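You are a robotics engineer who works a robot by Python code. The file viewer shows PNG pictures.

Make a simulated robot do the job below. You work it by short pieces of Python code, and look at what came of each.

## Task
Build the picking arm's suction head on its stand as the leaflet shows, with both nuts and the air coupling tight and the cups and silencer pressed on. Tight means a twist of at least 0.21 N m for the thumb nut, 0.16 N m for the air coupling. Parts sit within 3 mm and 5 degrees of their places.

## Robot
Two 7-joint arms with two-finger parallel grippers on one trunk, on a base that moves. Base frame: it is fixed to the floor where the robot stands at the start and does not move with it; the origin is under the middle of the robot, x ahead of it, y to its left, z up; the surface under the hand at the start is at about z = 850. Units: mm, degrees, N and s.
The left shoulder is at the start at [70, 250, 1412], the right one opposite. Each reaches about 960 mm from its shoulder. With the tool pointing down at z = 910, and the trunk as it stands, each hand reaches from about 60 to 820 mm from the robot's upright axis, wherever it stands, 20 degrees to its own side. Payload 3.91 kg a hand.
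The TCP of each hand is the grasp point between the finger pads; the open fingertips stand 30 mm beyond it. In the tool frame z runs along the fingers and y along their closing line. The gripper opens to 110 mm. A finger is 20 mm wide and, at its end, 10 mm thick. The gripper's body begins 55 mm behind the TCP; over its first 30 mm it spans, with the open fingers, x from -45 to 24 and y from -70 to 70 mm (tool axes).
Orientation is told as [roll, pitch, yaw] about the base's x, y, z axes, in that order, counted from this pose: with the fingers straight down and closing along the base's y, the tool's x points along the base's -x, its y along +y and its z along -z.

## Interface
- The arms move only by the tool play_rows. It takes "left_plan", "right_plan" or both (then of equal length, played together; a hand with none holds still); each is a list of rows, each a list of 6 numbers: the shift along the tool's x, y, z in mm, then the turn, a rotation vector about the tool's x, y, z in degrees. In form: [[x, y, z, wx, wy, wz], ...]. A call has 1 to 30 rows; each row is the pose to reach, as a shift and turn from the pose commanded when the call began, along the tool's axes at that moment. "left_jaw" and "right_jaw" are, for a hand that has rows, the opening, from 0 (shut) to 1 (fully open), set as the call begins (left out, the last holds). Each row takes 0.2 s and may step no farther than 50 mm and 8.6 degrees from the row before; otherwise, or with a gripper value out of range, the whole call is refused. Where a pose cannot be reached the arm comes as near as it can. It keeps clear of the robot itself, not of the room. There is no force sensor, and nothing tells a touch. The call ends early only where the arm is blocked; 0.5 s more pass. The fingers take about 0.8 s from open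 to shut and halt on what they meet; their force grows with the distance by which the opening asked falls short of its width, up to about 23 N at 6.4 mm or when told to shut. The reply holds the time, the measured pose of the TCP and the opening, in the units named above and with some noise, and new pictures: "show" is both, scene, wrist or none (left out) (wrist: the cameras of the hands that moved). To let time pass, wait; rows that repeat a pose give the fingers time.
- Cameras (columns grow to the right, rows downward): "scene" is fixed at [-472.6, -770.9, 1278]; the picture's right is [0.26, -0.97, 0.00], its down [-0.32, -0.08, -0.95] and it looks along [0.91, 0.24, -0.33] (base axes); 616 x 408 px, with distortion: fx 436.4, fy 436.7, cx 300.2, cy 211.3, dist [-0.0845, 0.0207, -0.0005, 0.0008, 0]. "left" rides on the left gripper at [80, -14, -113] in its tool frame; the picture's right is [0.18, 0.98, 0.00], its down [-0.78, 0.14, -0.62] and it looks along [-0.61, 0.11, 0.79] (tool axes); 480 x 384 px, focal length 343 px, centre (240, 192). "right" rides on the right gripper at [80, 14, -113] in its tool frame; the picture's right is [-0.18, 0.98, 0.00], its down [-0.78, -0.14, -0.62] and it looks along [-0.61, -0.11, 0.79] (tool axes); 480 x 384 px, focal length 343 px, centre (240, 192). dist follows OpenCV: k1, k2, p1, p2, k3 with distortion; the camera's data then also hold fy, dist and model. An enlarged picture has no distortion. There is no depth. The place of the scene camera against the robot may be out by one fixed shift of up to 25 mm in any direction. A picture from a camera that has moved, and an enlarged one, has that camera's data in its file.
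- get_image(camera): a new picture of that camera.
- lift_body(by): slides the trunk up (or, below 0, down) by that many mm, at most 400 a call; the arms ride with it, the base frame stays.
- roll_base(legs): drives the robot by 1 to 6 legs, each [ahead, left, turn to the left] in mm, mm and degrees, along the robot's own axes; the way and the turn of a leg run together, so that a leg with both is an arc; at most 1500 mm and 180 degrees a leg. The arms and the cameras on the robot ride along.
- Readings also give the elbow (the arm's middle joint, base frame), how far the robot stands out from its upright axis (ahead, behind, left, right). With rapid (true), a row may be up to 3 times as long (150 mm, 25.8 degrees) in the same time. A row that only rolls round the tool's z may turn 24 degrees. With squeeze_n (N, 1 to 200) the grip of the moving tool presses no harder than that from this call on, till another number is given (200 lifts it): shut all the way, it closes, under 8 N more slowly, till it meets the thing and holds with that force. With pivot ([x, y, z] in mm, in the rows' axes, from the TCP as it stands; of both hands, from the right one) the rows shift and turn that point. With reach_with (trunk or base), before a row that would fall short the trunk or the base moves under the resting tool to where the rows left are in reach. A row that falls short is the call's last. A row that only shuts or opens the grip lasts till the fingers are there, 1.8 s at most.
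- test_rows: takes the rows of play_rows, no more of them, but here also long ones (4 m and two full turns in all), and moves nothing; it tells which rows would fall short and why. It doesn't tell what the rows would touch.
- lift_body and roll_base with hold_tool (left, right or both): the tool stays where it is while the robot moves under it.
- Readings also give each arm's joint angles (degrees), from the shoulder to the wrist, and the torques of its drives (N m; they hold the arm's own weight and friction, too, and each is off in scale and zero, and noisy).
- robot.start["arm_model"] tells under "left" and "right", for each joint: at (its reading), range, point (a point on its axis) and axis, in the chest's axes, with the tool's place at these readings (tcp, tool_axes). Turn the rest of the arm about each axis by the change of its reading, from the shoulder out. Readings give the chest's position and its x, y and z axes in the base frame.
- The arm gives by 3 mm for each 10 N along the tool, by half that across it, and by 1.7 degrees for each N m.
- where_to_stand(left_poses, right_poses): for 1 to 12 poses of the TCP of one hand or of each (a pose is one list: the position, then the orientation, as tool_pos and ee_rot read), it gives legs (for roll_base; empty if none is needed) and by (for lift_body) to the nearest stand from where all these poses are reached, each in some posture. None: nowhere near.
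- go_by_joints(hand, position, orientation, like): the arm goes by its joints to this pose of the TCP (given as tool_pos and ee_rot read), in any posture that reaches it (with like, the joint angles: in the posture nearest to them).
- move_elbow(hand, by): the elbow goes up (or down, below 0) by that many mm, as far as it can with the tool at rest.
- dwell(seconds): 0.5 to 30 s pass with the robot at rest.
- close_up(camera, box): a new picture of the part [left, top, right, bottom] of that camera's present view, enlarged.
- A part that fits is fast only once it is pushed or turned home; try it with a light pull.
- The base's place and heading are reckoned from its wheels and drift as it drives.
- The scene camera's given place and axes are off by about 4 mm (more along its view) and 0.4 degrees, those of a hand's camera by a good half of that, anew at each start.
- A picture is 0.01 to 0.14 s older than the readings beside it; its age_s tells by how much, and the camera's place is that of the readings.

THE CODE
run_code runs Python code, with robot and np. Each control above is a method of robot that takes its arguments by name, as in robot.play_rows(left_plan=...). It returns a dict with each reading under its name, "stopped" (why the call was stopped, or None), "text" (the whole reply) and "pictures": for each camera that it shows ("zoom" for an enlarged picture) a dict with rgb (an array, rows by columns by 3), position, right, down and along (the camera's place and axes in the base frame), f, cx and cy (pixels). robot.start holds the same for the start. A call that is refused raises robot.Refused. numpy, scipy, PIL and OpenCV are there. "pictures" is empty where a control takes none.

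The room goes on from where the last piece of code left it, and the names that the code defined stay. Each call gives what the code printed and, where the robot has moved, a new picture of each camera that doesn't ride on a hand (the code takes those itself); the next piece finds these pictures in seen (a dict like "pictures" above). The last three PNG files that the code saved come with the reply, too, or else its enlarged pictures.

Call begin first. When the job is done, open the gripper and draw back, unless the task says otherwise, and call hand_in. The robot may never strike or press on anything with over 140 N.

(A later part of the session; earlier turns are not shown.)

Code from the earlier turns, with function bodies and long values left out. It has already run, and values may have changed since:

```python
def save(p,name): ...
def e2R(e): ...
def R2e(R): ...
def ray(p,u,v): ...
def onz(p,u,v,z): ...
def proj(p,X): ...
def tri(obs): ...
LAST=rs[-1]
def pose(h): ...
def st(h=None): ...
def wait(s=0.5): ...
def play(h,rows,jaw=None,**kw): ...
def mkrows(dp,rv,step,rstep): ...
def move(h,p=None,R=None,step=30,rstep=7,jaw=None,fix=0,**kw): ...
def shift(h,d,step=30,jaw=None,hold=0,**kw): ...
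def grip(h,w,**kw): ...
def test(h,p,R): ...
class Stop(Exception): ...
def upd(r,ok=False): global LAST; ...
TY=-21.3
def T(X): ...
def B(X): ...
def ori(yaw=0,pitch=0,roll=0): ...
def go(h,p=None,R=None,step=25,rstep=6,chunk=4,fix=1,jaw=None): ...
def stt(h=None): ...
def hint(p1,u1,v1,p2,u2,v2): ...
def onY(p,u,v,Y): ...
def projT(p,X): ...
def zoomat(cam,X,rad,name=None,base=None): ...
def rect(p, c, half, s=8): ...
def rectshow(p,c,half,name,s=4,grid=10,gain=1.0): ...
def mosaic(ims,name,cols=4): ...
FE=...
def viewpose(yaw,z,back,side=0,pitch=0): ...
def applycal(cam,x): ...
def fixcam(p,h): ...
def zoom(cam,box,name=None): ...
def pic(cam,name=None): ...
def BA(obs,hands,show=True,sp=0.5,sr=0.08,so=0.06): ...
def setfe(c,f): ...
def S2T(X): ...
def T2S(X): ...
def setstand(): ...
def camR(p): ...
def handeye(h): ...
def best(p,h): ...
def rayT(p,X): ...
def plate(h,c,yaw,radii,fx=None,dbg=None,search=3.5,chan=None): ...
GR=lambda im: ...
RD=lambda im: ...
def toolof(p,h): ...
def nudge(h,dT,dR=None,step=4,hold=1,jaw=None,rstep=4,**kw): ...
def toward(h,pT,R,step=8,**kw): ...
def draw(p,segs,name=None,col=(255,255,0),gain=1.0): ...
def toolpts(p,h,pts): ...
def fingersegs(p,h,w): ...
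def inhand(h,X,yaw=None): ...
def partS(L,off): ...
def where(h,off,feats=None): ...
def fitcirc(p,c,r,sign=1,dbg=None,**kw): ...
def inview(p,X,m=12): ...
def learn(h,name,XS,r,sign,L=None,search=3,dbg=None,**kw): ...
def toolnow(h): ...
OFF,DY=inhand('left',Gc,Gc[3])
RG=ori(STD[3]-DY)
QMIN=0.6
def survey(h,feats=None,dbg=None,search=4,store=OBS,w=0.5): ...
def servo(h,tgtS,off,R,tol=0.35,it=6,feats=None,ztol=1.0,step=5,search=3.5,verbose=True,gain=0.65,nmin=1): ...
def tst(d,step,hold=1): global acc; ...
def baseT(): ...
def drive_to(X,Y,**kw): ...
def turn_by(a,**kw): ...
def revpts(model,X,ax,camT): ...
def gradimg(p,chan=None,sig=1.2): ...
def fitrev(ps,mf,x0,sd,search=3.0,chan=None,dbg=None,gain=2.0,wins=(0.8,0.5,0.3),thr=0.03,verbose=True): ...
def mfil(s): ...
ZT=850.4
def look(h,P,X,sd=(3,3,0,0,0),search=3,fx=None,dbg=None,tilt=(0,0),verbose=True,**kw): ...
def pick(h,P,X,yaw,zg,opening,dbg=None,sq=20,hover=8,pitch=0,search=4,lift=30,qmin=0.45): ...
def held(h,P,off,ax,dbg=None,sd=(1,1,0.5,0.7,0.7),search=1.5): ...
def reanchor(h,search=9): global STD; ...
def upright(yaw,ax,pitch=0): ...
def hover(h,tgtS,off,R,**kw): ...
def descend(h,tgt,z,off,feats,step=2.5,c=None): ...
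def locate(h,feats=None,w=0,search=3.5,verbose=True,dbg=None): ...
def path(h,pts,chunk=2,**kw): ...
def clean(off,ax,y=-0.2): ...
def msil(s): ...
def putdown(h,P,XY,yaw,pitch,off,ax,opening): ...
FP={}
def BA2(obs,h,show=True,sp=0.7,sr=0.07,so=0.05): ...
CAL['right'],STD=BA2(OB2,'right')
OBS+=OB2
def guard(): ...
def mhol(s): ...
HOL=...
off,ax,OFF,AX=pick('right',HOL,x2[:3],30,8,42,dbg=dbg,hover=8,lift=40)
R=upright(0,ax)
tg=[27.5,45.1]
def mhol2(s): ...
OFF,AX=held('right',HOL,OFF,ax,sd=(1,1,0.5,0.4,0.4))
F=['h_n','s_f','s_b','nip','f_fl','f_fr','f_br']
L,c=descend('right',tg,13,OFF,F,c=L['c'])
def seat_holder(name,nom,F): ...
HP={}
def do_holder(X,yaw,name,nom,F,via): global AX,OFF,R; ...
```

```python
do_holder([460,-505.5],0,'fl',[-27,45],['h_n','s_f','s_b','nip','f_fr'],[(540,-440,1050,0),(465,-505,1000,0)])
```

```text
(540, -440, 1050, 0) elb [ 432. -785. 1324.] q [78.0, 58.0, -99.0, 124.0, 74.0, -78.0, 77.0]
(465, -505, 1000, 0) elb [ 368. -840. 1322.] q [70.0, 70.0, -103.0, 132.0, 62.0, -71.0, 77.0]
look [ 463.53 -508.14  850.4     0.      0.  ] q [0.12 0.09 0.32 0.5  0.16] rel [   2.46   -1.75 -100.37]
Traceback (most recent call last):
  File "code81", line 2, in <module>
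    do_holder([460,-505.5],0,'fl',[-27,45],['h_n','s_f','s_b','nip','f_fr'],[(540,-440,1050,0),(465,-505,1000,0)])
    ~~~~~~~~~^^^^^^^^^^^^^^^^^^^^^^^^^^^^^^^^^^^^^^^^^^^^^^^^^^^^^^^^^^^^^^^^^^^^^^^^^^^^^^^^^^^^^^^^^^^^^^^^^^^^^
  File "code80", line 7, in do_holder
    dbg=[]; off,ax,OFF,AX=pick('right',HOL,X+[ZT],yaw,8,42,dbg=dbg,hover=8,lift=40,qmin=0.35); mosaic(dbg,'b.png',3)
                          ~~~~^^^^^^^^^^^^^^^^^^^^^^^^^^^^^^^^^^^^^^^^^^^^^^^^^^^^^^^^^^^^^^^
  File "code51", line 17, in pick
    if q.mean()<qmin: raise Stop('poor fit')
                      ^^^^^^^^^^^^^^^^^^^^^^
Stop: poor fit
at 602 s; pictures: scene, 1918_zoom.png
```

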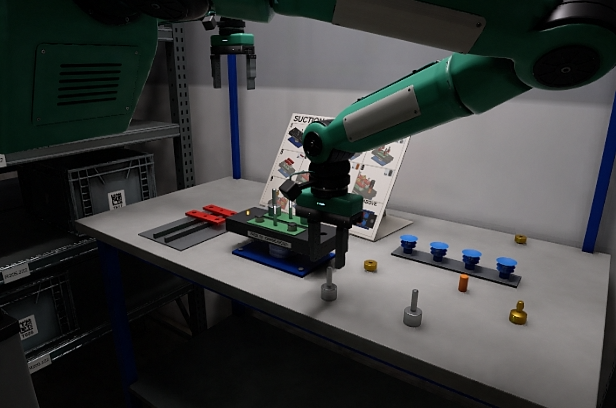

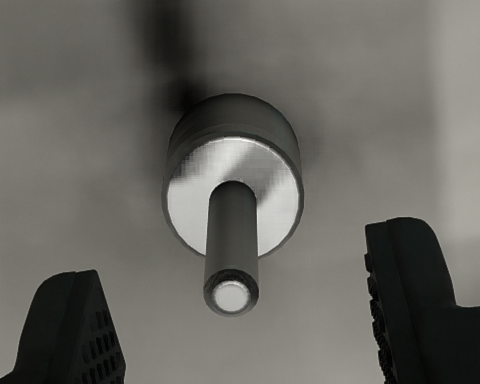

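```python
x,q,_,_=look('right',HOL,[464,-507,ZT],search=8)
if q.mean()>0.5: do_holder(list(x[:2]),0,'fl',[-27,45],['h_n','s_f','s_b','nip','f_fr'],[]) if False else None
def do_holder(X,yaw,name,nom,F,via):
    global OFF,AX,R
    if via:
        tp,_=toolnow('right')
        if tp[2]<1045: nudge('right',[0,0,1048-tp[2]],step=15)
        path('right',via,chunk=3,jaw=42/110)
    dbg=[]; off,ax,OFF,AX=pick('right',HOL,X+[ZT],yaw,8,42,dbg=dbg,hover=8,lift=40,qmin=0.45,search=8); mosaic(dbg,'b.png',3)
    tp,_=toolnow('right')
    path('right',[(round(tp[0])+10,round(tp[1])+5,1030,yaw/2),(545,-450,1050,0)],chunk=3)
    R=upright(0,ax); tg=list((FP[name][:2]+nom)/2)
    hover('right',tg+[80],OFF,R,chunk=4); hover('right',tg+[33],OFF,R)
    OFF,AX=held('right',HOL,OFF,ax,sd=(1,1,0.5,0.4,0.4))
    L=servo('right',tg+[21],OFF,R,feats=F,tol=0.5,it=4,nmin=2)
    L,c=descend('right',tg,13,OFF,F,c=L['c'])
    o2,a2=held('right',HOL,OFF,AX)
    if c[2]>14.8 or np.linalg.norm(o2-OFF)>1.0: raise Stop('holder did not enter')
    seat_holder(name,nom,F)
    zoom('scene',[240,175,330,235],'c.png')
do_holder(list(x[:2]),0,'fl',[-27,45],['h_n','s_f','s_b','nip','f_fr'],[])
```

```text
look [ 465.85 -508.63  850.4     0.      0.  ] q [0.92 0.32 0.38 0.85 0.94] rel [   4.79   -2.24 -100.37]
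look [ 465.25 -508.23  850.4     0.      0.  ] q [0.92 0.52 0.46 0.85 0.81] rel [   0.11   -0.39 -100.29]
look [ 465.23 -508.08  850.4     0.      0.  ] q [0.27 0.38 1.   1.   0.91] rel [  0.49  -0.48 -37.31]
width 29.2
look [ 464.36 -508.39  851.5     0.      0.  ] q [0.73 0.55 0.88 0.95 0.84] rel [  0.25   0.34 -36.51]
held off [-0.43  0.32 36.97] was [-0.33  0.27 36.51] tilt [-0.19  0.  ] q [0.85 0.62 0.85 0.95 0.81]
(473, -503, 1030, 0.0) elb [ 362. -843. 1334.] q [76.0, 71.0, -103.0, 134.0, 67.0, -74.0, 76.0]
(545, -450, 1050, 0) elb [ 431. -794. 1331.] q [79.0, 60.0, -100.0, 123.0, 74.0, -77.0, 75.0]
held off [-0.42  0.27 37.09] was [-0.43  0.32 36.97] tilt [-0.29  0.01] q [0.81 0.73 0.92 0.8  0.78]
 part [-27.2   45.09  32.53] rot err [0.13 0.05 0.01] ['h_n', 's_f', 'nip', 'f_fr'] maxerr 0.05
 part [-27.85  43.62  20.49] rot err [ 0.16  0.08 -0.02] ['h_n', 's_f', 'nip', 'f_fr'] maxerr 0.04
 part [-27.28  44.51  20.55] rot err [ 0.16  0.05 -0.01] ['h_n', 's_f', 'nip', 'f_fr'] maxerr 0.04
 part [-26.74  45.26  21.72] rot err [ 0.14  0.06 -0.01] ['h_n', 's_f', 'nip', 'f_fr'] maxerr 0.04
 at [-26.61  44.82  12.2 ] rot [-0.06  0.06 -0.01] ['s_f', 'nip', 'f_fr'] err 0.02 read-true [-0.19  0.6  -0.18]
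held off [-0.49  0.23 37.22] was [-0.42  0.27 37.09] tilt [-0.34  0.05] q [0.88 0.77 0.93 0.7  0.75]
 part [-26.61  44.82  12.2 ] rot err [0.18 0.06 0.01] ['s_f', 'nip', 'f_fr'] maxerr 0.01
 part [-27.92  44.99   4.14] rot err [0.19 0.09 0.02] ['s_f', 'nip', 'f_fr'] maxerr 0.02
 part [-26.85  45.07   4.12] rot err [0.21 0.05 0.02] ['s_f', 'nip', 'f_fr'] maxerr 0.02
fl [-26.69  45.15   2.78] [0.92 0.77 0.64 0.9  0.84]
at 625 s; pictures: scene, b.png, a.png, c.png
```

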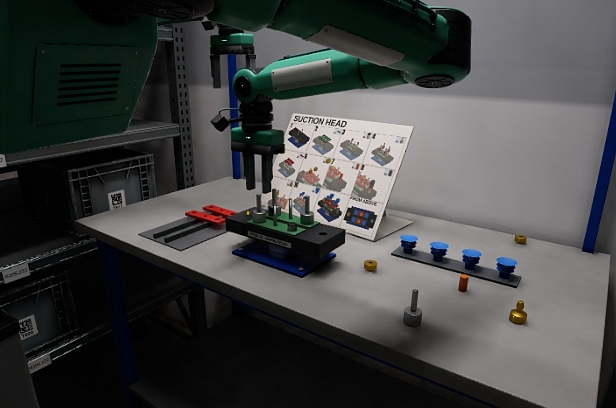

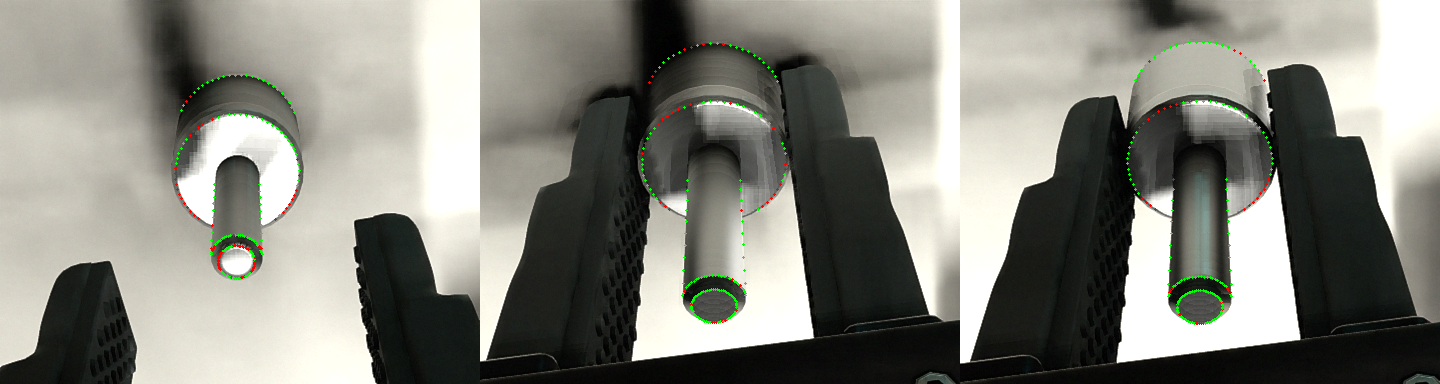

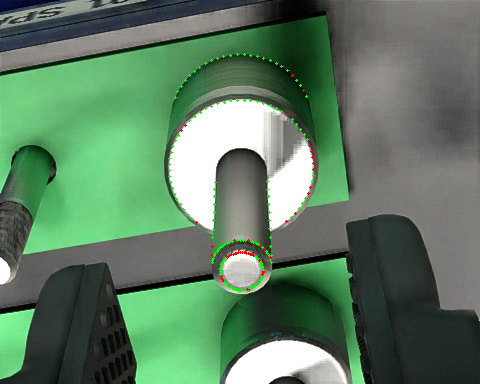

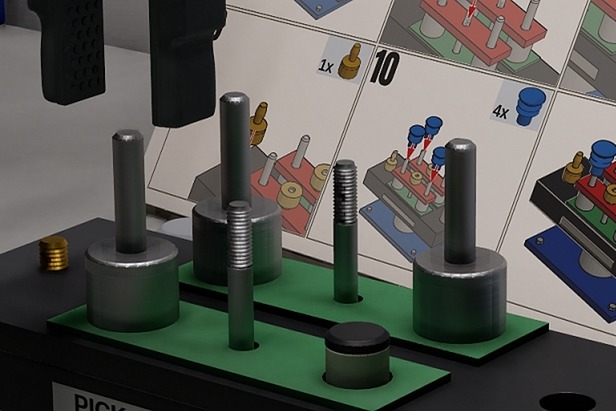

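```python
do_holder([477,-668],0,'fr',[-27,-45],['h_n','s_f','s_b','nip'],[(535,-450,1050,0),(480,-660,1000,0)])
```

```text
(535, -450, 1050, 0) elb [ 424. -794. 1327.] q [79.0, 61.0, -100.0, 125.0, 74.0, -77.0, 76.0]
(480, -660, 1000, 0) elb [ 238. -888. 1364.] q [74.0, 91.0, -106.0, 125.0, 71.0, -64.0, 48.0]
look [ 476.68 -667.19  850.4     0.      0.  ] q [0.88 0.54 0.58 0.7  0.91] rel [  0.43   3.18 -98.72]
look [ 475.96 -668.19  850.4     0.      0.  ] q [0.81 0.32 0.56 0.95 0.88] rel [  -0.84   -0.74 -100.15]
look [ 477.6 -667.5  850.4    0.     0. ] q [0.19 0.34 0.96 0.6  0.75] rel [  1.72  -0.24 -38.74]
look [ 475.35 -667.52  850.4     0.      0.  ] q [0.73 0.64 0.9  1.   0.84] rel [ -1.05   0.64 -36.96]
width 28.3
look [ 475.31 -668.03  851.01    0.      0.  ] q [0.92 0.66 0.81 0.95 0.97] rel [ -1.91   0.32 -36.54]
held off [ 2.06  0.31 36.83] was [ 2.13  0.27 36.53] tilt [-0.54 -0.01] q [0.92 0.57 0.88 0.85 0.88]
(488, -663, 1030, 0.0) elb [ 228. -895. 1365.] q [71.0, 93.0, -98.0, 125.0, 74.0, -68.0, 45.0]
(545, -450, 1050, 0) elb [ 424. -795. 1312.] q [75.0, 60.0, -94.0, 123.0, 74.0, -80.0, 74.0]
held off [ 2.04  0.3  36.93] was [ 2.06  0.31 36.83] tilt [-0.58 -0.03] q [0.92 0.79 0.97 0.8  0.72]
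 part [-29.26 -44.62  32.29] rot err [ 0.06  0.1  -0.14] ['h_n', 's_f'] maxerr 0.01
 part [-25.58 -44.43  21.62] rot err [ 0.02  0.14 -0.09] ['h_n', 's_f'] maxerr 0.02
 part [-26.48 -45.33  21.49] rot err [ 0.13  0.07 -0.11] ['h_n', 's_f'] maxerr 0.01
 at [-26.76 -45.62  12.05] rot [ 0.01 -0.42  0.08] ['h_n', 's_f'] err 0.08 read-true [-0.19 -1.05 -0.88]
held off [ 2.04  0.27 36.99] was [ 2.04  0.3  36.93] tilt [-0.64  0.02] q [0.96 0.75 0.96 0.75 0.78]
 part [-26.7  -45.57  12.23] rot err [ 0.06  0.05 -0.02] ['h_n'] maxerr 0.01
Traceback (most recent call last):
  File "code83", line 2, in <module>
    do_holder([477,-668],0,'fr',[-27,-45],['h_n','s_f','s_b','nip'],[(535,-450,1050,0),(480,-660,1000,0)])
    ~~~~~~~~~^^^^^^^^^^^^^^^^^^^^^^^^^^^^^^^^^^^^^^^^^^^^^^^^^^^^^^^^^^^^^^^^^^^^^^^^^^^^^^^^^^^^^^^^^^^^^
  File "code82", line 20, in do_holder
    seat_holder(name,nom,F)
    ~~~~~~~~~~~^^^^^^^^^^^^
  File "code79", line 3, in seat_holder
    L=servo('right',nom+[4.2],OFF,R,feats=F,tol=0.45,it=4,nmin=2,ztol=1.2,step=3)
  File "code44", line 8, in servo
    if L['n']<nmin or L['err'].max()>0.3: raise Stop('poor fix')
                                          ^^^^^^^^^^^^^^^^^^^^^^
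Stop: poor fix
at 650 s; pictures: scene, b.png
```

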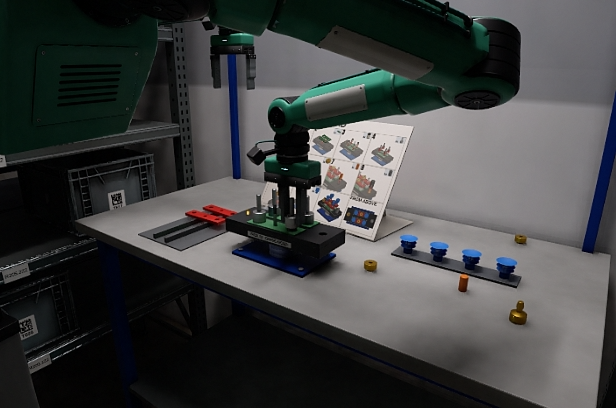

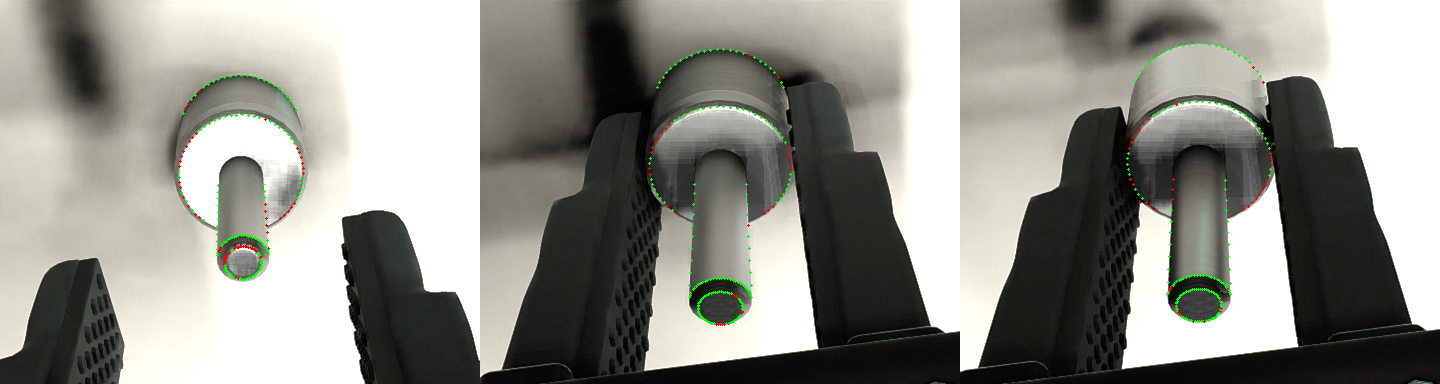

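```python
F=['h_n','s_f','s_b','nip']
L=servo('right',[-27,-45,4.2],OFF,R,feats=F,tol=0.45,it=4,nmin=1,ztol=1.2,step=3)
grip('right',35); wait(0.5)
nudge('right',[0,0,70],step=8)
C0=STD[:2].copy()
go('right',*viewpose(0,1055,18,-10),fix=0,jaw=1)
ACTIVE=F; L=locate('right'); dbg=[]
for k,xy in dict(fl=(-27,45),fr=(-27,-45),bl=(27,45),br=(27,-45)).items():
    x,q,_,_=look('right',HOL,S2T(list(xy)+[3]),sd=(2,2,0.3,0,0),fx=L['fix'],dbg=dbg,search=2,verbose=False); HP[k]=T2S(x[:3]); print(k,HP[k],q)
mosaic(dbg,'a.png',2); pic('right','b.png')
zs=zoom('scene',[240,175,330,235],'c.png')
```

```text
part [-26.76 -45.63  12.04] rot err [ 0.09  0.08 -0.08] ['h_n', 's_f'] maxerr 0.09
 part [-27.74 -44.98   3.95] rot err [-0.02  0.1  -0.13] ['h_n', 's_f'] maxerr 0.06
 part [-27.75 -44.89   4.08] rot err [-0.02  0.11 -0.14] ['h_n', 's_f'] maxerr 0.06
 part [-26.92 -45.31   4.51] rot err [0.14 0.18 0.  ] ['h_n', 's_f'] maxerr 0.05
loc right ['h_n', 's_b', 'nip'] maxerr 0.01 toolS [-15.68  -9.34 125.03] rot [-0.08  0.07  0.08] true-read [-0.46 -0.67 -0.08]
fl [-26.79  45.28   2.95] [1.   0.57 0.22 1.   0.75]
fr [-27.31 -45.12   2.91] [1.   0.68 0.14 0.85 0.75]
bl [27.   45.75  2.67] [1.   0.82 0.32 1.   0.78]
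br [ 27.5  -45.64   2.87] [1.   0.82 0.4  1.   0.66]
at 656 s; pictures: scene, a.png, b.png, c.png
```

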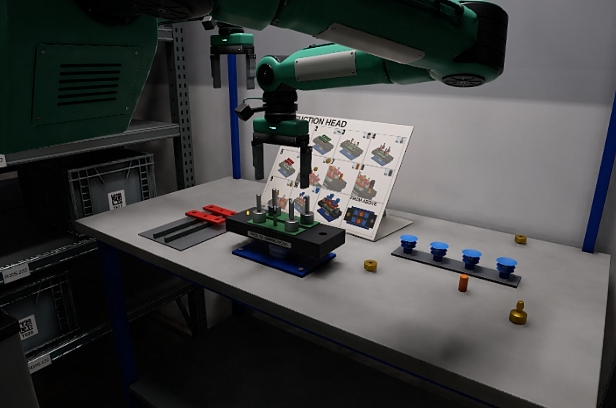

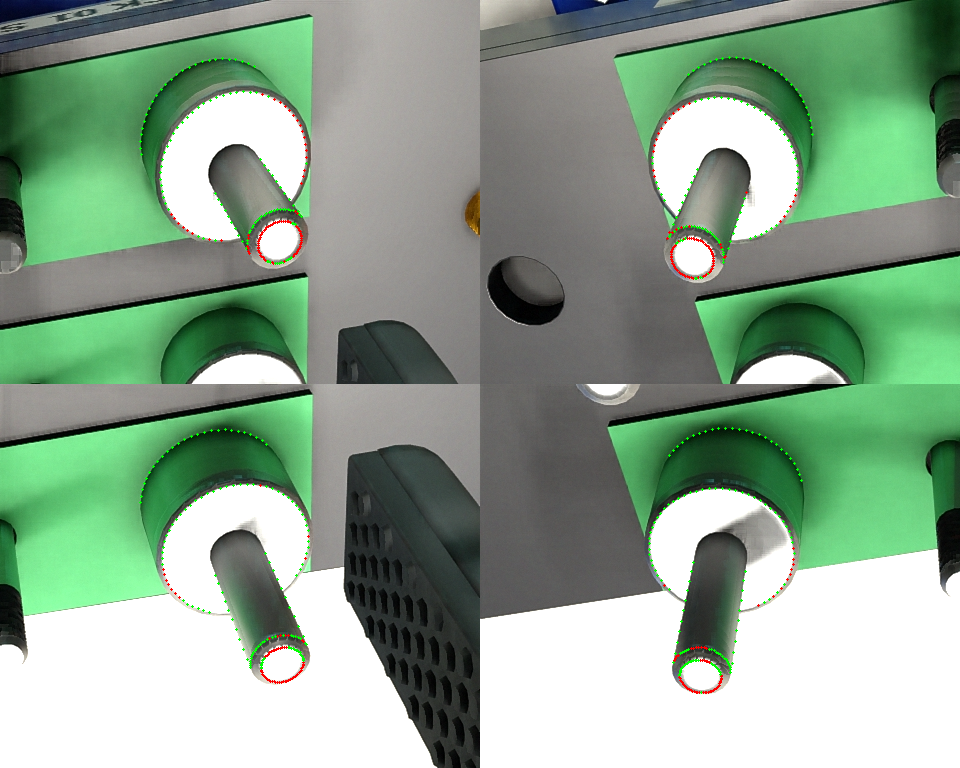

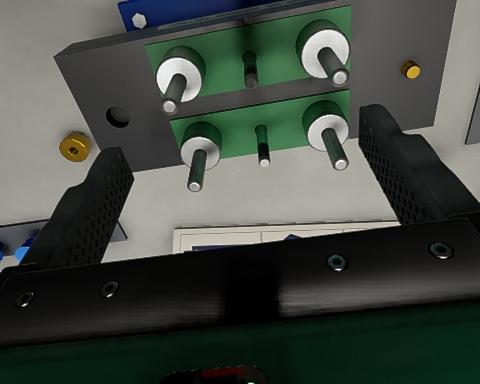

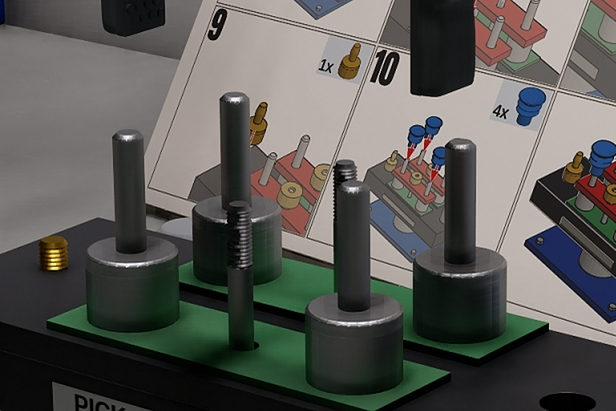

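```python
dbg=[]
for k in HP:
    learn('right','c_'+k,[HP[k][0],HP[k][1],25.55],13.75,0,L,dbg=dbg,rtol=0.04,search=1.5)
    learn('right','t_'+k,[HP[k][0],HP[k][1],65.0],3.1,0,L,dbg=dbg,rtol=0.12,search=1.5)
mosaic(dbg,'a.png')
path('right',[(570,-450,1130,0),(620,-600,1200,0)],chunk=3)
path('left',[(660,-80,1120,45),(610,-70,1000,90)],jaw=44/110)
RH=(6.25,4.9,6.25)
pic('left','b.png')
R1=plate('left',[589.5,-32,876.3],0,RH,search=7); R2=plate('left',[649.5,-32,876.3],-2.5,RH,search=7)
```

```text
c_bl [26.77 45.74 25.55] r 13.83 q 0.85
t_bl [26.28 45.58 65.  ] r 3.30 q 0.67
c_br [ 27.41 -45.64  25.55] r 13.79 q 0.83
t_br [ 27.03 -45.51  65.  ] r 3.16 q 0.82
c_fl [-26.99  45.15  25.55] r 13.82 q 0.77
t_fl [-26.38  45.36  65.  ] r 3.10 q 0.72
c_fr [-27.5  -44.94  25.55] r 13.79 q 0.78
t_fr [-27.93 -44.92  65.  ] r 3.31 q 0.74
(570, -450, 1130, 0) elb [ 431. -793. 1345.] q [82.0, 60.0, -89.0, 122.0, 83.0, -87.0, 71.0]
(620, -600, 1200, 0) elb [ 346. -852. 1373.] q [86.0, 75.0, -83.0, 112.0, 90.0, -93.0, 46.0]
(660, -80, 1120, 45) elb [ 417.  200. 1322.] q [81.0, 24.0, -87.0, 87.0, -98.0, 89.0, -82.0]
(610, -70, 1000, 90) elb [ 386.  218. 1252.] q [70.0, 28.0, -89.0, 91.0, -108.0, 82.0, -35.0]
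plate [592.03 -36.03 875.45  -0.03] n [-45, 0, 45] res 0.03 r [6.34 4.89 6.27] q [0.96 0.97 1.  ]
plate [650.28 -38.39 875.69  -3.59] n [-45, 0] res 0.00 r [6.37 4.96] q [0.9  0.76]
at 669 s; pictures: scene, a.png, b.png
```

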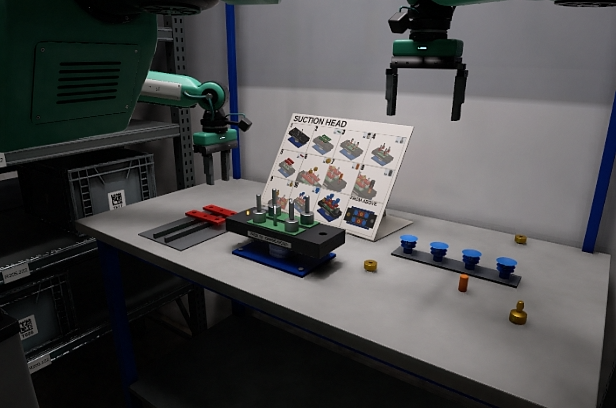

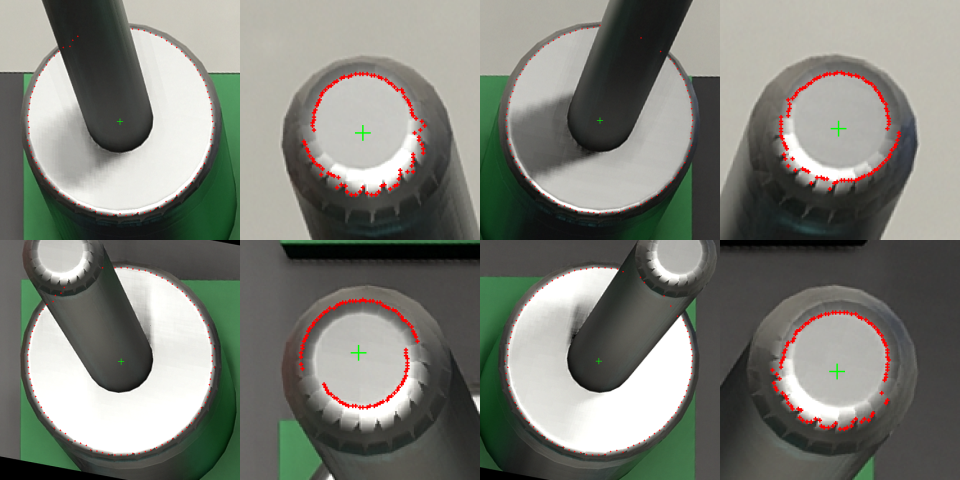

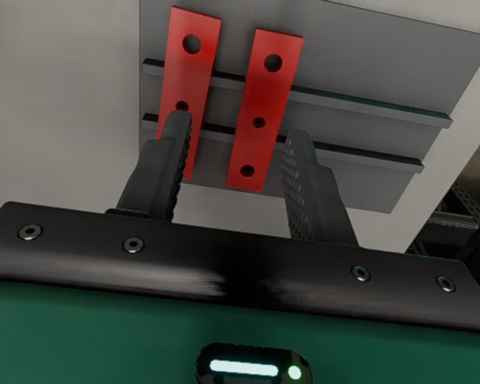

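```python
WF={'g':0.6,'c':0.5,'f':0.7}
def pick_bar(G):
    global OFF,DY,RG
    go('left',B([G[0],G[1],935]),ori(90+G[3],0),chunk=2,fix=0,jaw=44/110); stt('left')
    toward('left',[G[0],G[1],918],ori(90+G[3]))
    G=plate('left',G[:3],G[3],RH); tp,tR=toolnow('left')
    nudge('left',G[:3]+[0,0,19]-tp,ori(90+G[3])@tR.T,step=6)
    Gb=plate('left',G[:3],G[3],RH); print('rel',Gb[:3]-toolnow('left')[0])
    grip('left',0,squeeze_n=20); wait(0.5); print(LAST['left_width'])
    nudge('left',[0,0,25],step=8)
    Gc=plate('left',Gb[:3]+[0,0,25],G[3],RH); OFF,DY=inhand('left',Gc,Gc[3]); print(OFF,DY)
pick_bar(R1)
RG=ori(STD[3]-DY)
go('left',B([595,-100,1050]),RG,chunk=3,fix=0); stt('left')
go('left',B(S2T([27,0,112])),RG,chunk=4,fix=0); stt('left')
F=['s_f','c_fl','c_fr','h_n','nip']
dbg=[]; L=locate('left',F,dbg=dbg,search=4); print(partS(L,OFF)); mosaic(dbg,'b.png'); pic('left','a.png');
```

```text
left T [592.86 -35.14 935.8 ] [-0.4 -0.3 89.6] w 43.8 q [64.6, 31.3, -91.9, 90.7, -113.0, 75.6, -37.5] elbT [ 356.  238. 1228.]
plate [591.18 -34.88 876.29  -0.11] n [-45, 45] res 0.00 r [6.41 6.27] q [0.99 0.98]
plate [592.67 -35.35 876.29  -0.13] n [-45] res 0.00 r [6.39] q [1.]
rel [  0.91   0.63 -19.47]
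31.6
plate [591.16 -36.54 901.29  -0.37] n [-45] res 0.00 r [6.36] q [0.95]
[-0.31 -0.5  19.19] -90.07711544419315
left T [ 595.7  -99.4 1050.5] [ 0.3 -0.3 89.7] w 31.8 q [72.5, 26.6, -87.3, 97.1, -106.4, 87.0, -29.5] elbT [ 393.  210. 1268.]
left T [ 588.72 -323.76 1041.7 ] [ 0.   0.1 90. ] w 31.5 q [71.4, -2.1, -89.3, 80.2, -108.8, 88.0, -17.2] elbT [ 458.   26. 1254.]
loc left ['s_f', 'c_fr'] maxerr 0.13 toolS [ 27.23   1.93 112.51] rot [-0.03  0.12 90.36] true-read [-0.59  0.1  -0.81]
[27.74  2.2  93.32]
at 683 s; pictures: scene, b.png, a.png
```

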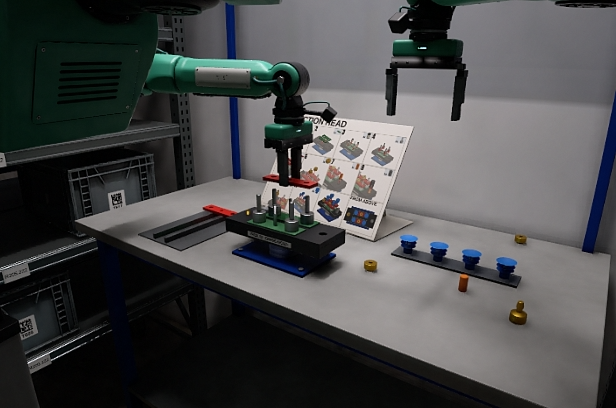

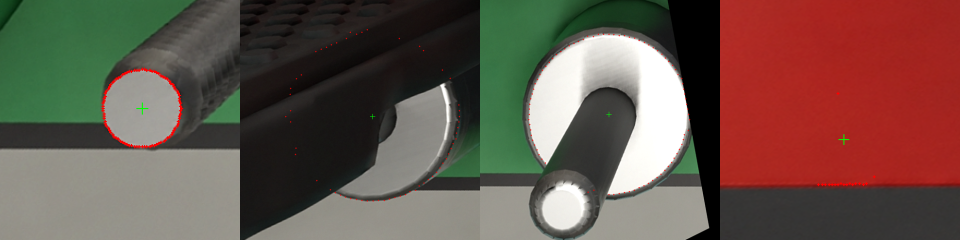

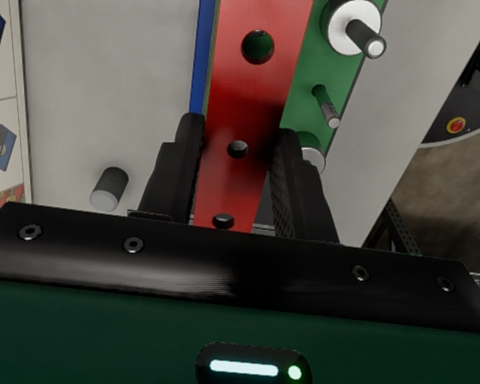

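```python
c=partS(L,OFF); dbg=[]
Gc=plate('left',S2T(c),STD[3],RH,fx=L['fix'],dbg=dbg,search=2.5,chan=lambda im:im[...,0]); print(T2S(Gc[:3]),Gc[3]-STD[3])
Gc=plate('left',S2T(c),STD[3],RH,fx=L['fix'],dbg=dbg,search=2.5,chan=RD); print(T2S(Gc[:3]),Gc[3]-STD[3])
mosaic(dbg,'a.png',3)
```

```text
plate [ 588.16 -322.94 1020.33    0.45] n [-45, 0] res 0.00 r [6.23 4.96] q [0.96 0.83]
[27.27  2.65 91.95] 0.640761911233852
plate [ 588.27 -323.04 1020.51    0.4 ] n [-45, 0] res 0.00 r [6.19 4.82] q [1. 1.]
[27.37  2.55 92.13] 0.5928596301197002
at 683 s; pictures: a.png
```

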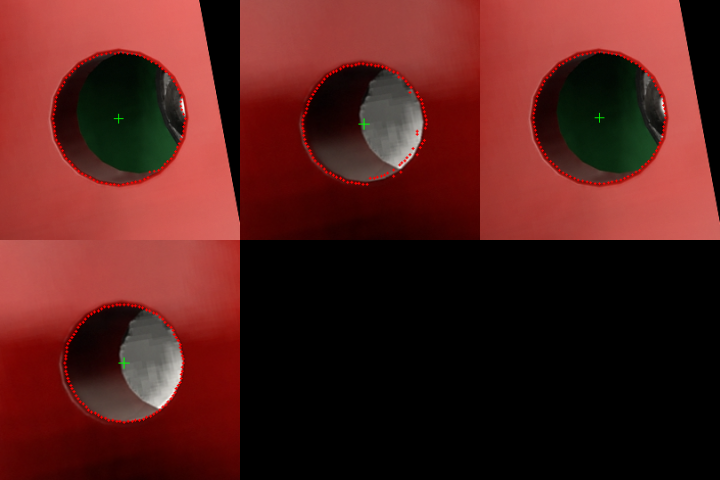

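```python
def bar_inhand(L,c):
    G=plate('left',S2T(c),STD[3],(6.2,4.82,6.2),fx=L['fix'],search=2.5,chan=RD)
    off=L['R'].T@(B(G[:3]+[0,0,0.25])-L['p']); dy=G[3]-(R2e(L['R'])[2]-TY); print('bar',T2S(G[:3]),'yaw',G[3]-STD[3],'off',off,dy); return off,dy
OFF,DY=bar_inhand(L,c)
RG=ori(STD[3]+0.3-DY); tg=[27.15,0.05]
L=servo('left',tg+[75.5],OFF,RG,feats=F,tol=0.4,it=5)
zoom('scene',[240,165,330,225],'b.png')
L,c=descend('left',tg,68,OFF,F,c=L['c'])
bar_inhand(L,c)
pic('left','a.png'); zoom('scene',[240,165,330,225],'c.png');
```

```text
plate [ 588.27 -323.04 1020.52    0.4 ] n [-45, 0] res 0.00 r [6.19 4.82] q [1. 1.]
bar [27.37  2.55 92.13] yaw 0.5903034981182043 off [-0.66 -0.13 20.12] -89.77327805597244
 part [27.35  2.57 92.34] rot err [ 0.12  0.03 -0.29] ['s_f', 'c_fr'] maxerr 0.12
 part [27.24  0.03 74.69] rot err [-0.01 -0.04 -0.2 ] ['s_f', 'c_fr'] maxerr 0.08
 at [27.85  0.13 69.  ] rot [ 0.02  0.07 90.24] ['s_f', 'c_fr'] err 0.07 read-true [ 0.21  0.13 -1.21]
plate [ 588.75 -325.49  997.21    0.28] n [-45, 0] res 0.00 r [6.18 4.8 ] q [1. 1.]
bar [27.87  0.1  68.83] yaw 0.47596022864307697 off [-0.64 -0.14 20.05] -89.76406230237042
at 685 s; pictures: scene, b.png, a.png, c.png
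```

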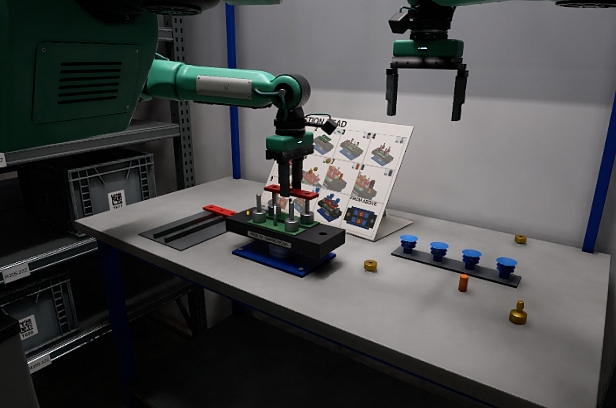

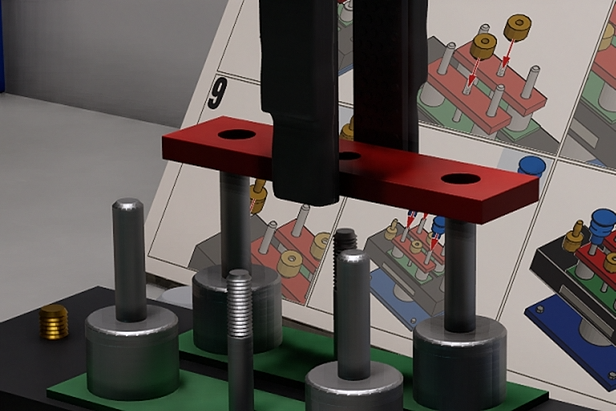

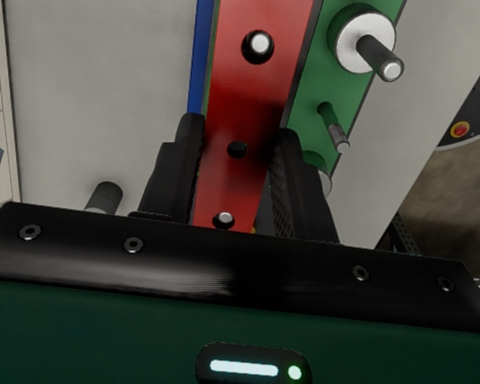

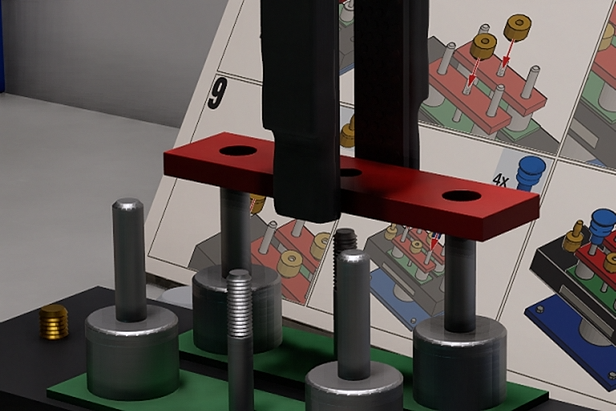

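```python
def finish_bar(tg,F):
    L=servo('left',tg+[60.5],OFF,RG,feats=F,tol=0.55,it=3,step=3)
    L,c=descend('left',tg,52,OFF,F,c=L['c'])
    if c[2]>54: raise Stop('bar caught')
    L,c=descend('left',tg,42,OFF,F,c=c,step=3)
    if c[2]>44: raise Stop('bar caught')
    L,c=descend('left',tg,33.3,OFF,F,c=c,step=3)
    zoom('scene',[240,170,330,230],'b.png')
    if c[2]>35.5: raise Stop('bar caught')
    grip('left',37); wait(0.5)
    nudge('left',[0,0,60],step=8)
    L=locate('left',F); pic('left','a.png'); zoom('scene',[240,170,330,230],'c.png')
    return L
L=finish_bar([27.05,0],F)
```

```text
part [27.86  0.13 69.02] rot err [ 0.07 -0.02 -0.17] ['s_f', 'c_fr'] maxerr 0.07
 part [26.44  0.76 61.89] rot err [ 0.01 -0.02 -0.28] ['s_f', 'c_fr'] maxerr 0.12
 part [26.63 -0.22 59.39] rot err [ 0.15  0.06 -0.23] ['s_f', 'c_fr'] maxerr 0.10
 part [27.21 -0.27 59.51] rot err [ 0.06 -0.01 -0.16] ['s_f', 'c_fr'] maxerr 0.08
 at [26.92 -0.8  52.83] rot [-0.01  0.03 90.24] ['s_f', 'c_fr'] err 0.08 read-true [ 0.41  0.24 -0.34]
 at [27.48  0.35 41.45] rot [ 0.05 -0.07 90.33] ['s_f', 'c_fr'] err 0.11 read-true [ 0.83 -0.16 -0.45]
 at [27.18 -0.12 33.5 ] rot [-0.02 -0.03 90.34] ['s_f', 'c_fr'] err 0.16 read-true [ 0.21 -0.82  0.19]
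loc left ['s_f', 'nip'] maxerr 0.01 toolS [ 26.54  -0.14 113.36] rot [ 0.04  0.01 90.22] true-read [-0.79 -0.8   0.34]
at 694 s; pictures: scene, b.png, a.png, c.png
```

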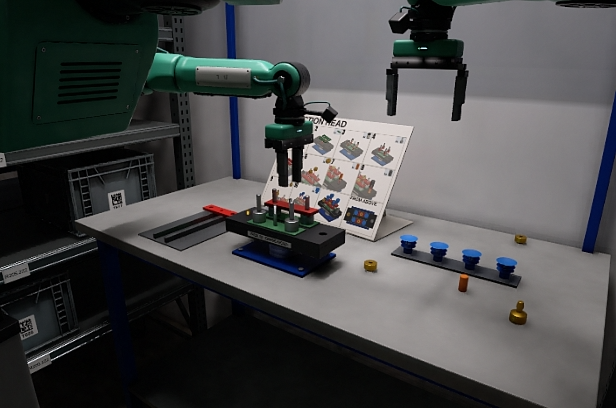

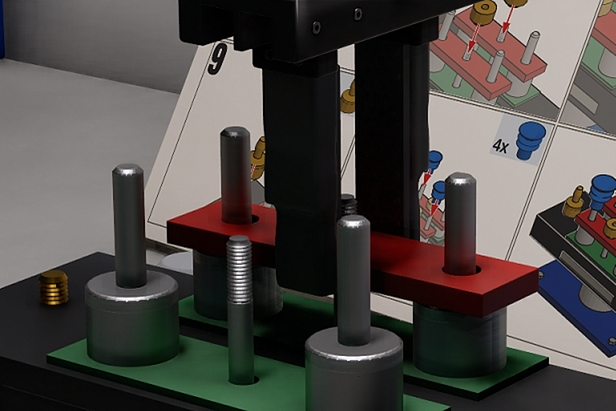

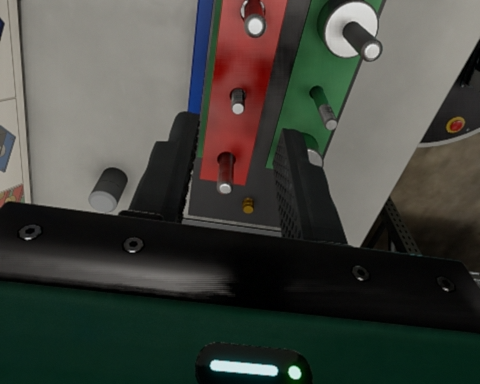

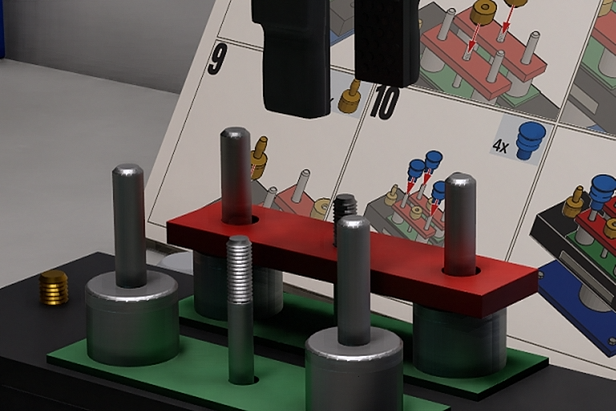

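```python
def survey(h,feats=None,dbg=None,search=4,store=OBS,w=0.5):
    if w: wait(w)
    base=pic(h); out={}
    tp,tR=pose(h) if h!='scene' else (None,None)
    for k in (feats or FE):
        f=FE[k]
        if h!='scene' and not inview(base,f[:3]): continue
        z=zoomat(h,f[:3],f[3]+search+3,base=base)
        o=fitcirc(z,f[:3],f[3],f[4],search=search,dbg=dbg,rtol=0.06,chan=RD if k[0]=='r' else None)
        if o is None or o['q']<(QMIN if k[0]!='r' else 0.5) or abs(o['r']/f[3]-1)>0.07: continue
        out[k]=o
        d=B(o['c'])-z['position']; xy=np.array([d@z['right'],d@z['down']])/(d@z['along'])
        if store is not None: store.append(dict(h=h,k=k,xy=xy,cam=z['raw'],tp=tp,tR=tR,t=LAST['time'],r=o['r'],c=o['c'],H=-d[2],q=o['q']))
    return out
WF['r']=0.5
go('left',B(S2T([10,-25,112])),RG,fix=0,jaw=0.8)
L=locate('left',['s_f','s_b','nip','c_fr','c_fl']); dbg=[]
for k,y,r_ in (('r_bl',45,6.2),('r_bm',0,4.82),('r_br',-45,6.2)): learn('left',k,[27,y,33.3],r_,1,L,dbg=dbg,chan=RD,rtol=0.05,search=2)
mosaic(dbg,'b.png')
go('left',B([640,-100,1040]),ori(88),chunk=3,fix=0,jaw=44/110); stt('left')
_plate=plate
def plate(h,c,yaw,radii,**kw):
    if radii[0]<7: kw.setdefault('chan',RD)
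    return _plate(h,c,yaw,radii,**kw)
RH=(6.2,4.82,6.2)
pick_bar(R2)
RG=ori(STD[3]-DY)
go('left',B([620,-100,1050]),RG,chunk=3,fix=0); stt('left')
go('left',B(S2T([-27,0,112])),RG,chunk=4,fix=0); stt('left')
F=['s_b','r_bl','r_bm','r_br','h_n','nip']
dbg=[]; L=locate('left',F,dbg=dbg,search=4); c=partS(L,OFF); print(c); mosaic(dbg,'c.png'); pic('left','a.png');
OFF,DY=bar_inhand(L,c)
```

```text
loc left ['s_f', 's_b', 'c_fr'] maxerr 0.03 toolS [  9.19 -25.79 113.43] rot [ 0.14 -0.04 90.3 ] true-read [0.3  0.15 0.32]
r_bl [27.06 44.81 33.3 ] r 6.22 q 0.69
r_bm [27.34 -0.38 33.3 ] r 4.85 q 0.76
r_br [ 27.68 -45.55  33.3 ] r 6.24 q 0.69
left T [ 637.65 -101.29 1041.  ] [ 0.1  0.  88.3] w 43.7 q [73.8, 23.0, -88.2, 87.9, -104.9, 84.8, -36.2] elbT [ 410.  190. 1270.]
left T [649.15 -38.85 935.1 ] [-0.2  0.1 86.2] w 43.7 q [66.8, 25.7, -91.3, 78.9, -108.9, 74.8, -47.5] elbT [ 386.  207. 1231.]
plate [650.43 -38.6  875.07  -3.64] n [-45, 0, 45] res 2.32 r [6.2  4.8  5.95] q [0.98 0.51 0.61]
plate [649.76 -38.02 875.07  -3.64] n [-45] res 0.00 r [6.16] q [0.99]
rel [ -0.81   1.37 -18.48]
31.7
plate [650.43 -38.62 900.07  -3.62] n [-45] res 0.00 r [6.24] q [0.95]
[-0.42 -0.12 20.02] -90.05688156056557
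left T [ 619.95 -101.32 1048.  ] [-0.2  0.2 89.5] w 0.0 q [73.7, 24.9, -87.7, 92.5, -105.1, 85.7, -32.5] elbT [ 403.  202. 1270.]
left T [ 535.4  -328.77 1038.  ] [ 0.   0.  89.9] w 0.0 q [70.9, -0.4, -91.1, 89.6, -109.4, 88.9, -9.5] elbT [ 452.   33. 1241.]
loc left ['s_b', 'nip'] maxerr 0.02 toolS [-24.4   -2.55 109.4 ] rot [-0.04 -0.15 90.09] true-read [ 1.08  0.81 -0.22]
[-24.27  -2.08  89.38]
Traceback (most recent call last):
  File "code90", line 33, in <module>
    OFF,DY=bar_inhand(L,c)
           ~~~~~~~~~~^^^^^
  File "code88", line 3, in bar_inhand
    G=plate('left',S2T(c),STD[3],(6.2,4.82,6.2),fx=L['fix'],search=2.5,chan=RD)
  File "code90", line 25, in plate
    return _plate(h,c,yaw,radii,**kw)
  File "code30", line 20, in plate
    k=(out[0][2][0][2]-s.x[2])/(out[0][2][0][2]-c[2])
       ~~~^^^
IndexError: list index out of range
at 712 s; pictures: scene, b.png, c.png, a.png
```

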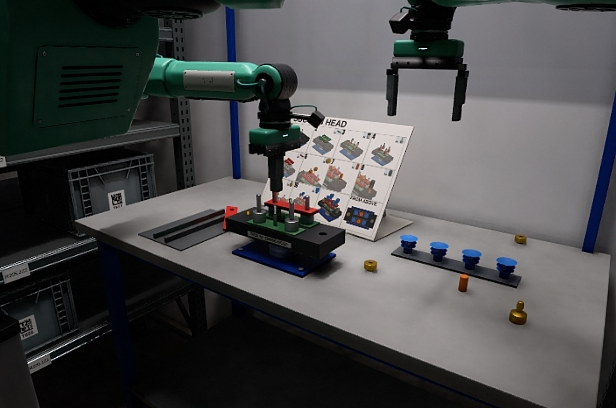

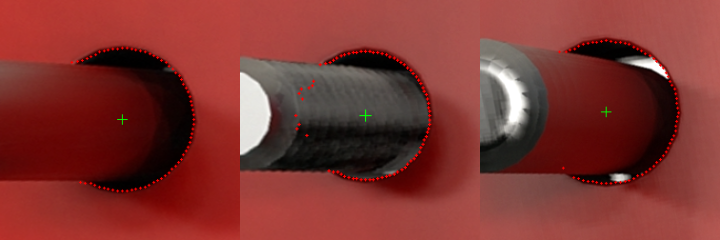

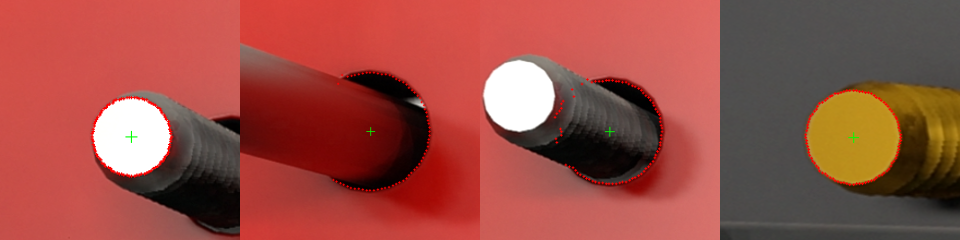

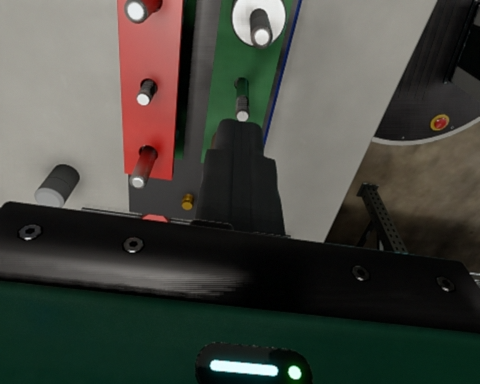

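```python
zoom('scene',[180,175,280,242],'b.png')
path('left',[(560,-230,1060,90),(590,-170,1040,90)],jaw=1)
p=best(pic('left','a.png'),'left')
rectshow(p,[610,-110,865],(110,130),'c.png',s=3.5,grid=20,gain=1.3)
```

```text
(560, -230, 1060, 90) elb [ 438.  122. 1260.] q [73.0, 12.0, -89.0, 97.0, -107.0, 89.0, -16.0]
(590, -170, 1040, 90) elb [ 421.  163. 1261.] q [73.0, 18.0, -89.0, 94.0, -107.0, 86.0, -24.0]
at 715 s; pictures: scene, b.png, a.png, c.png
```

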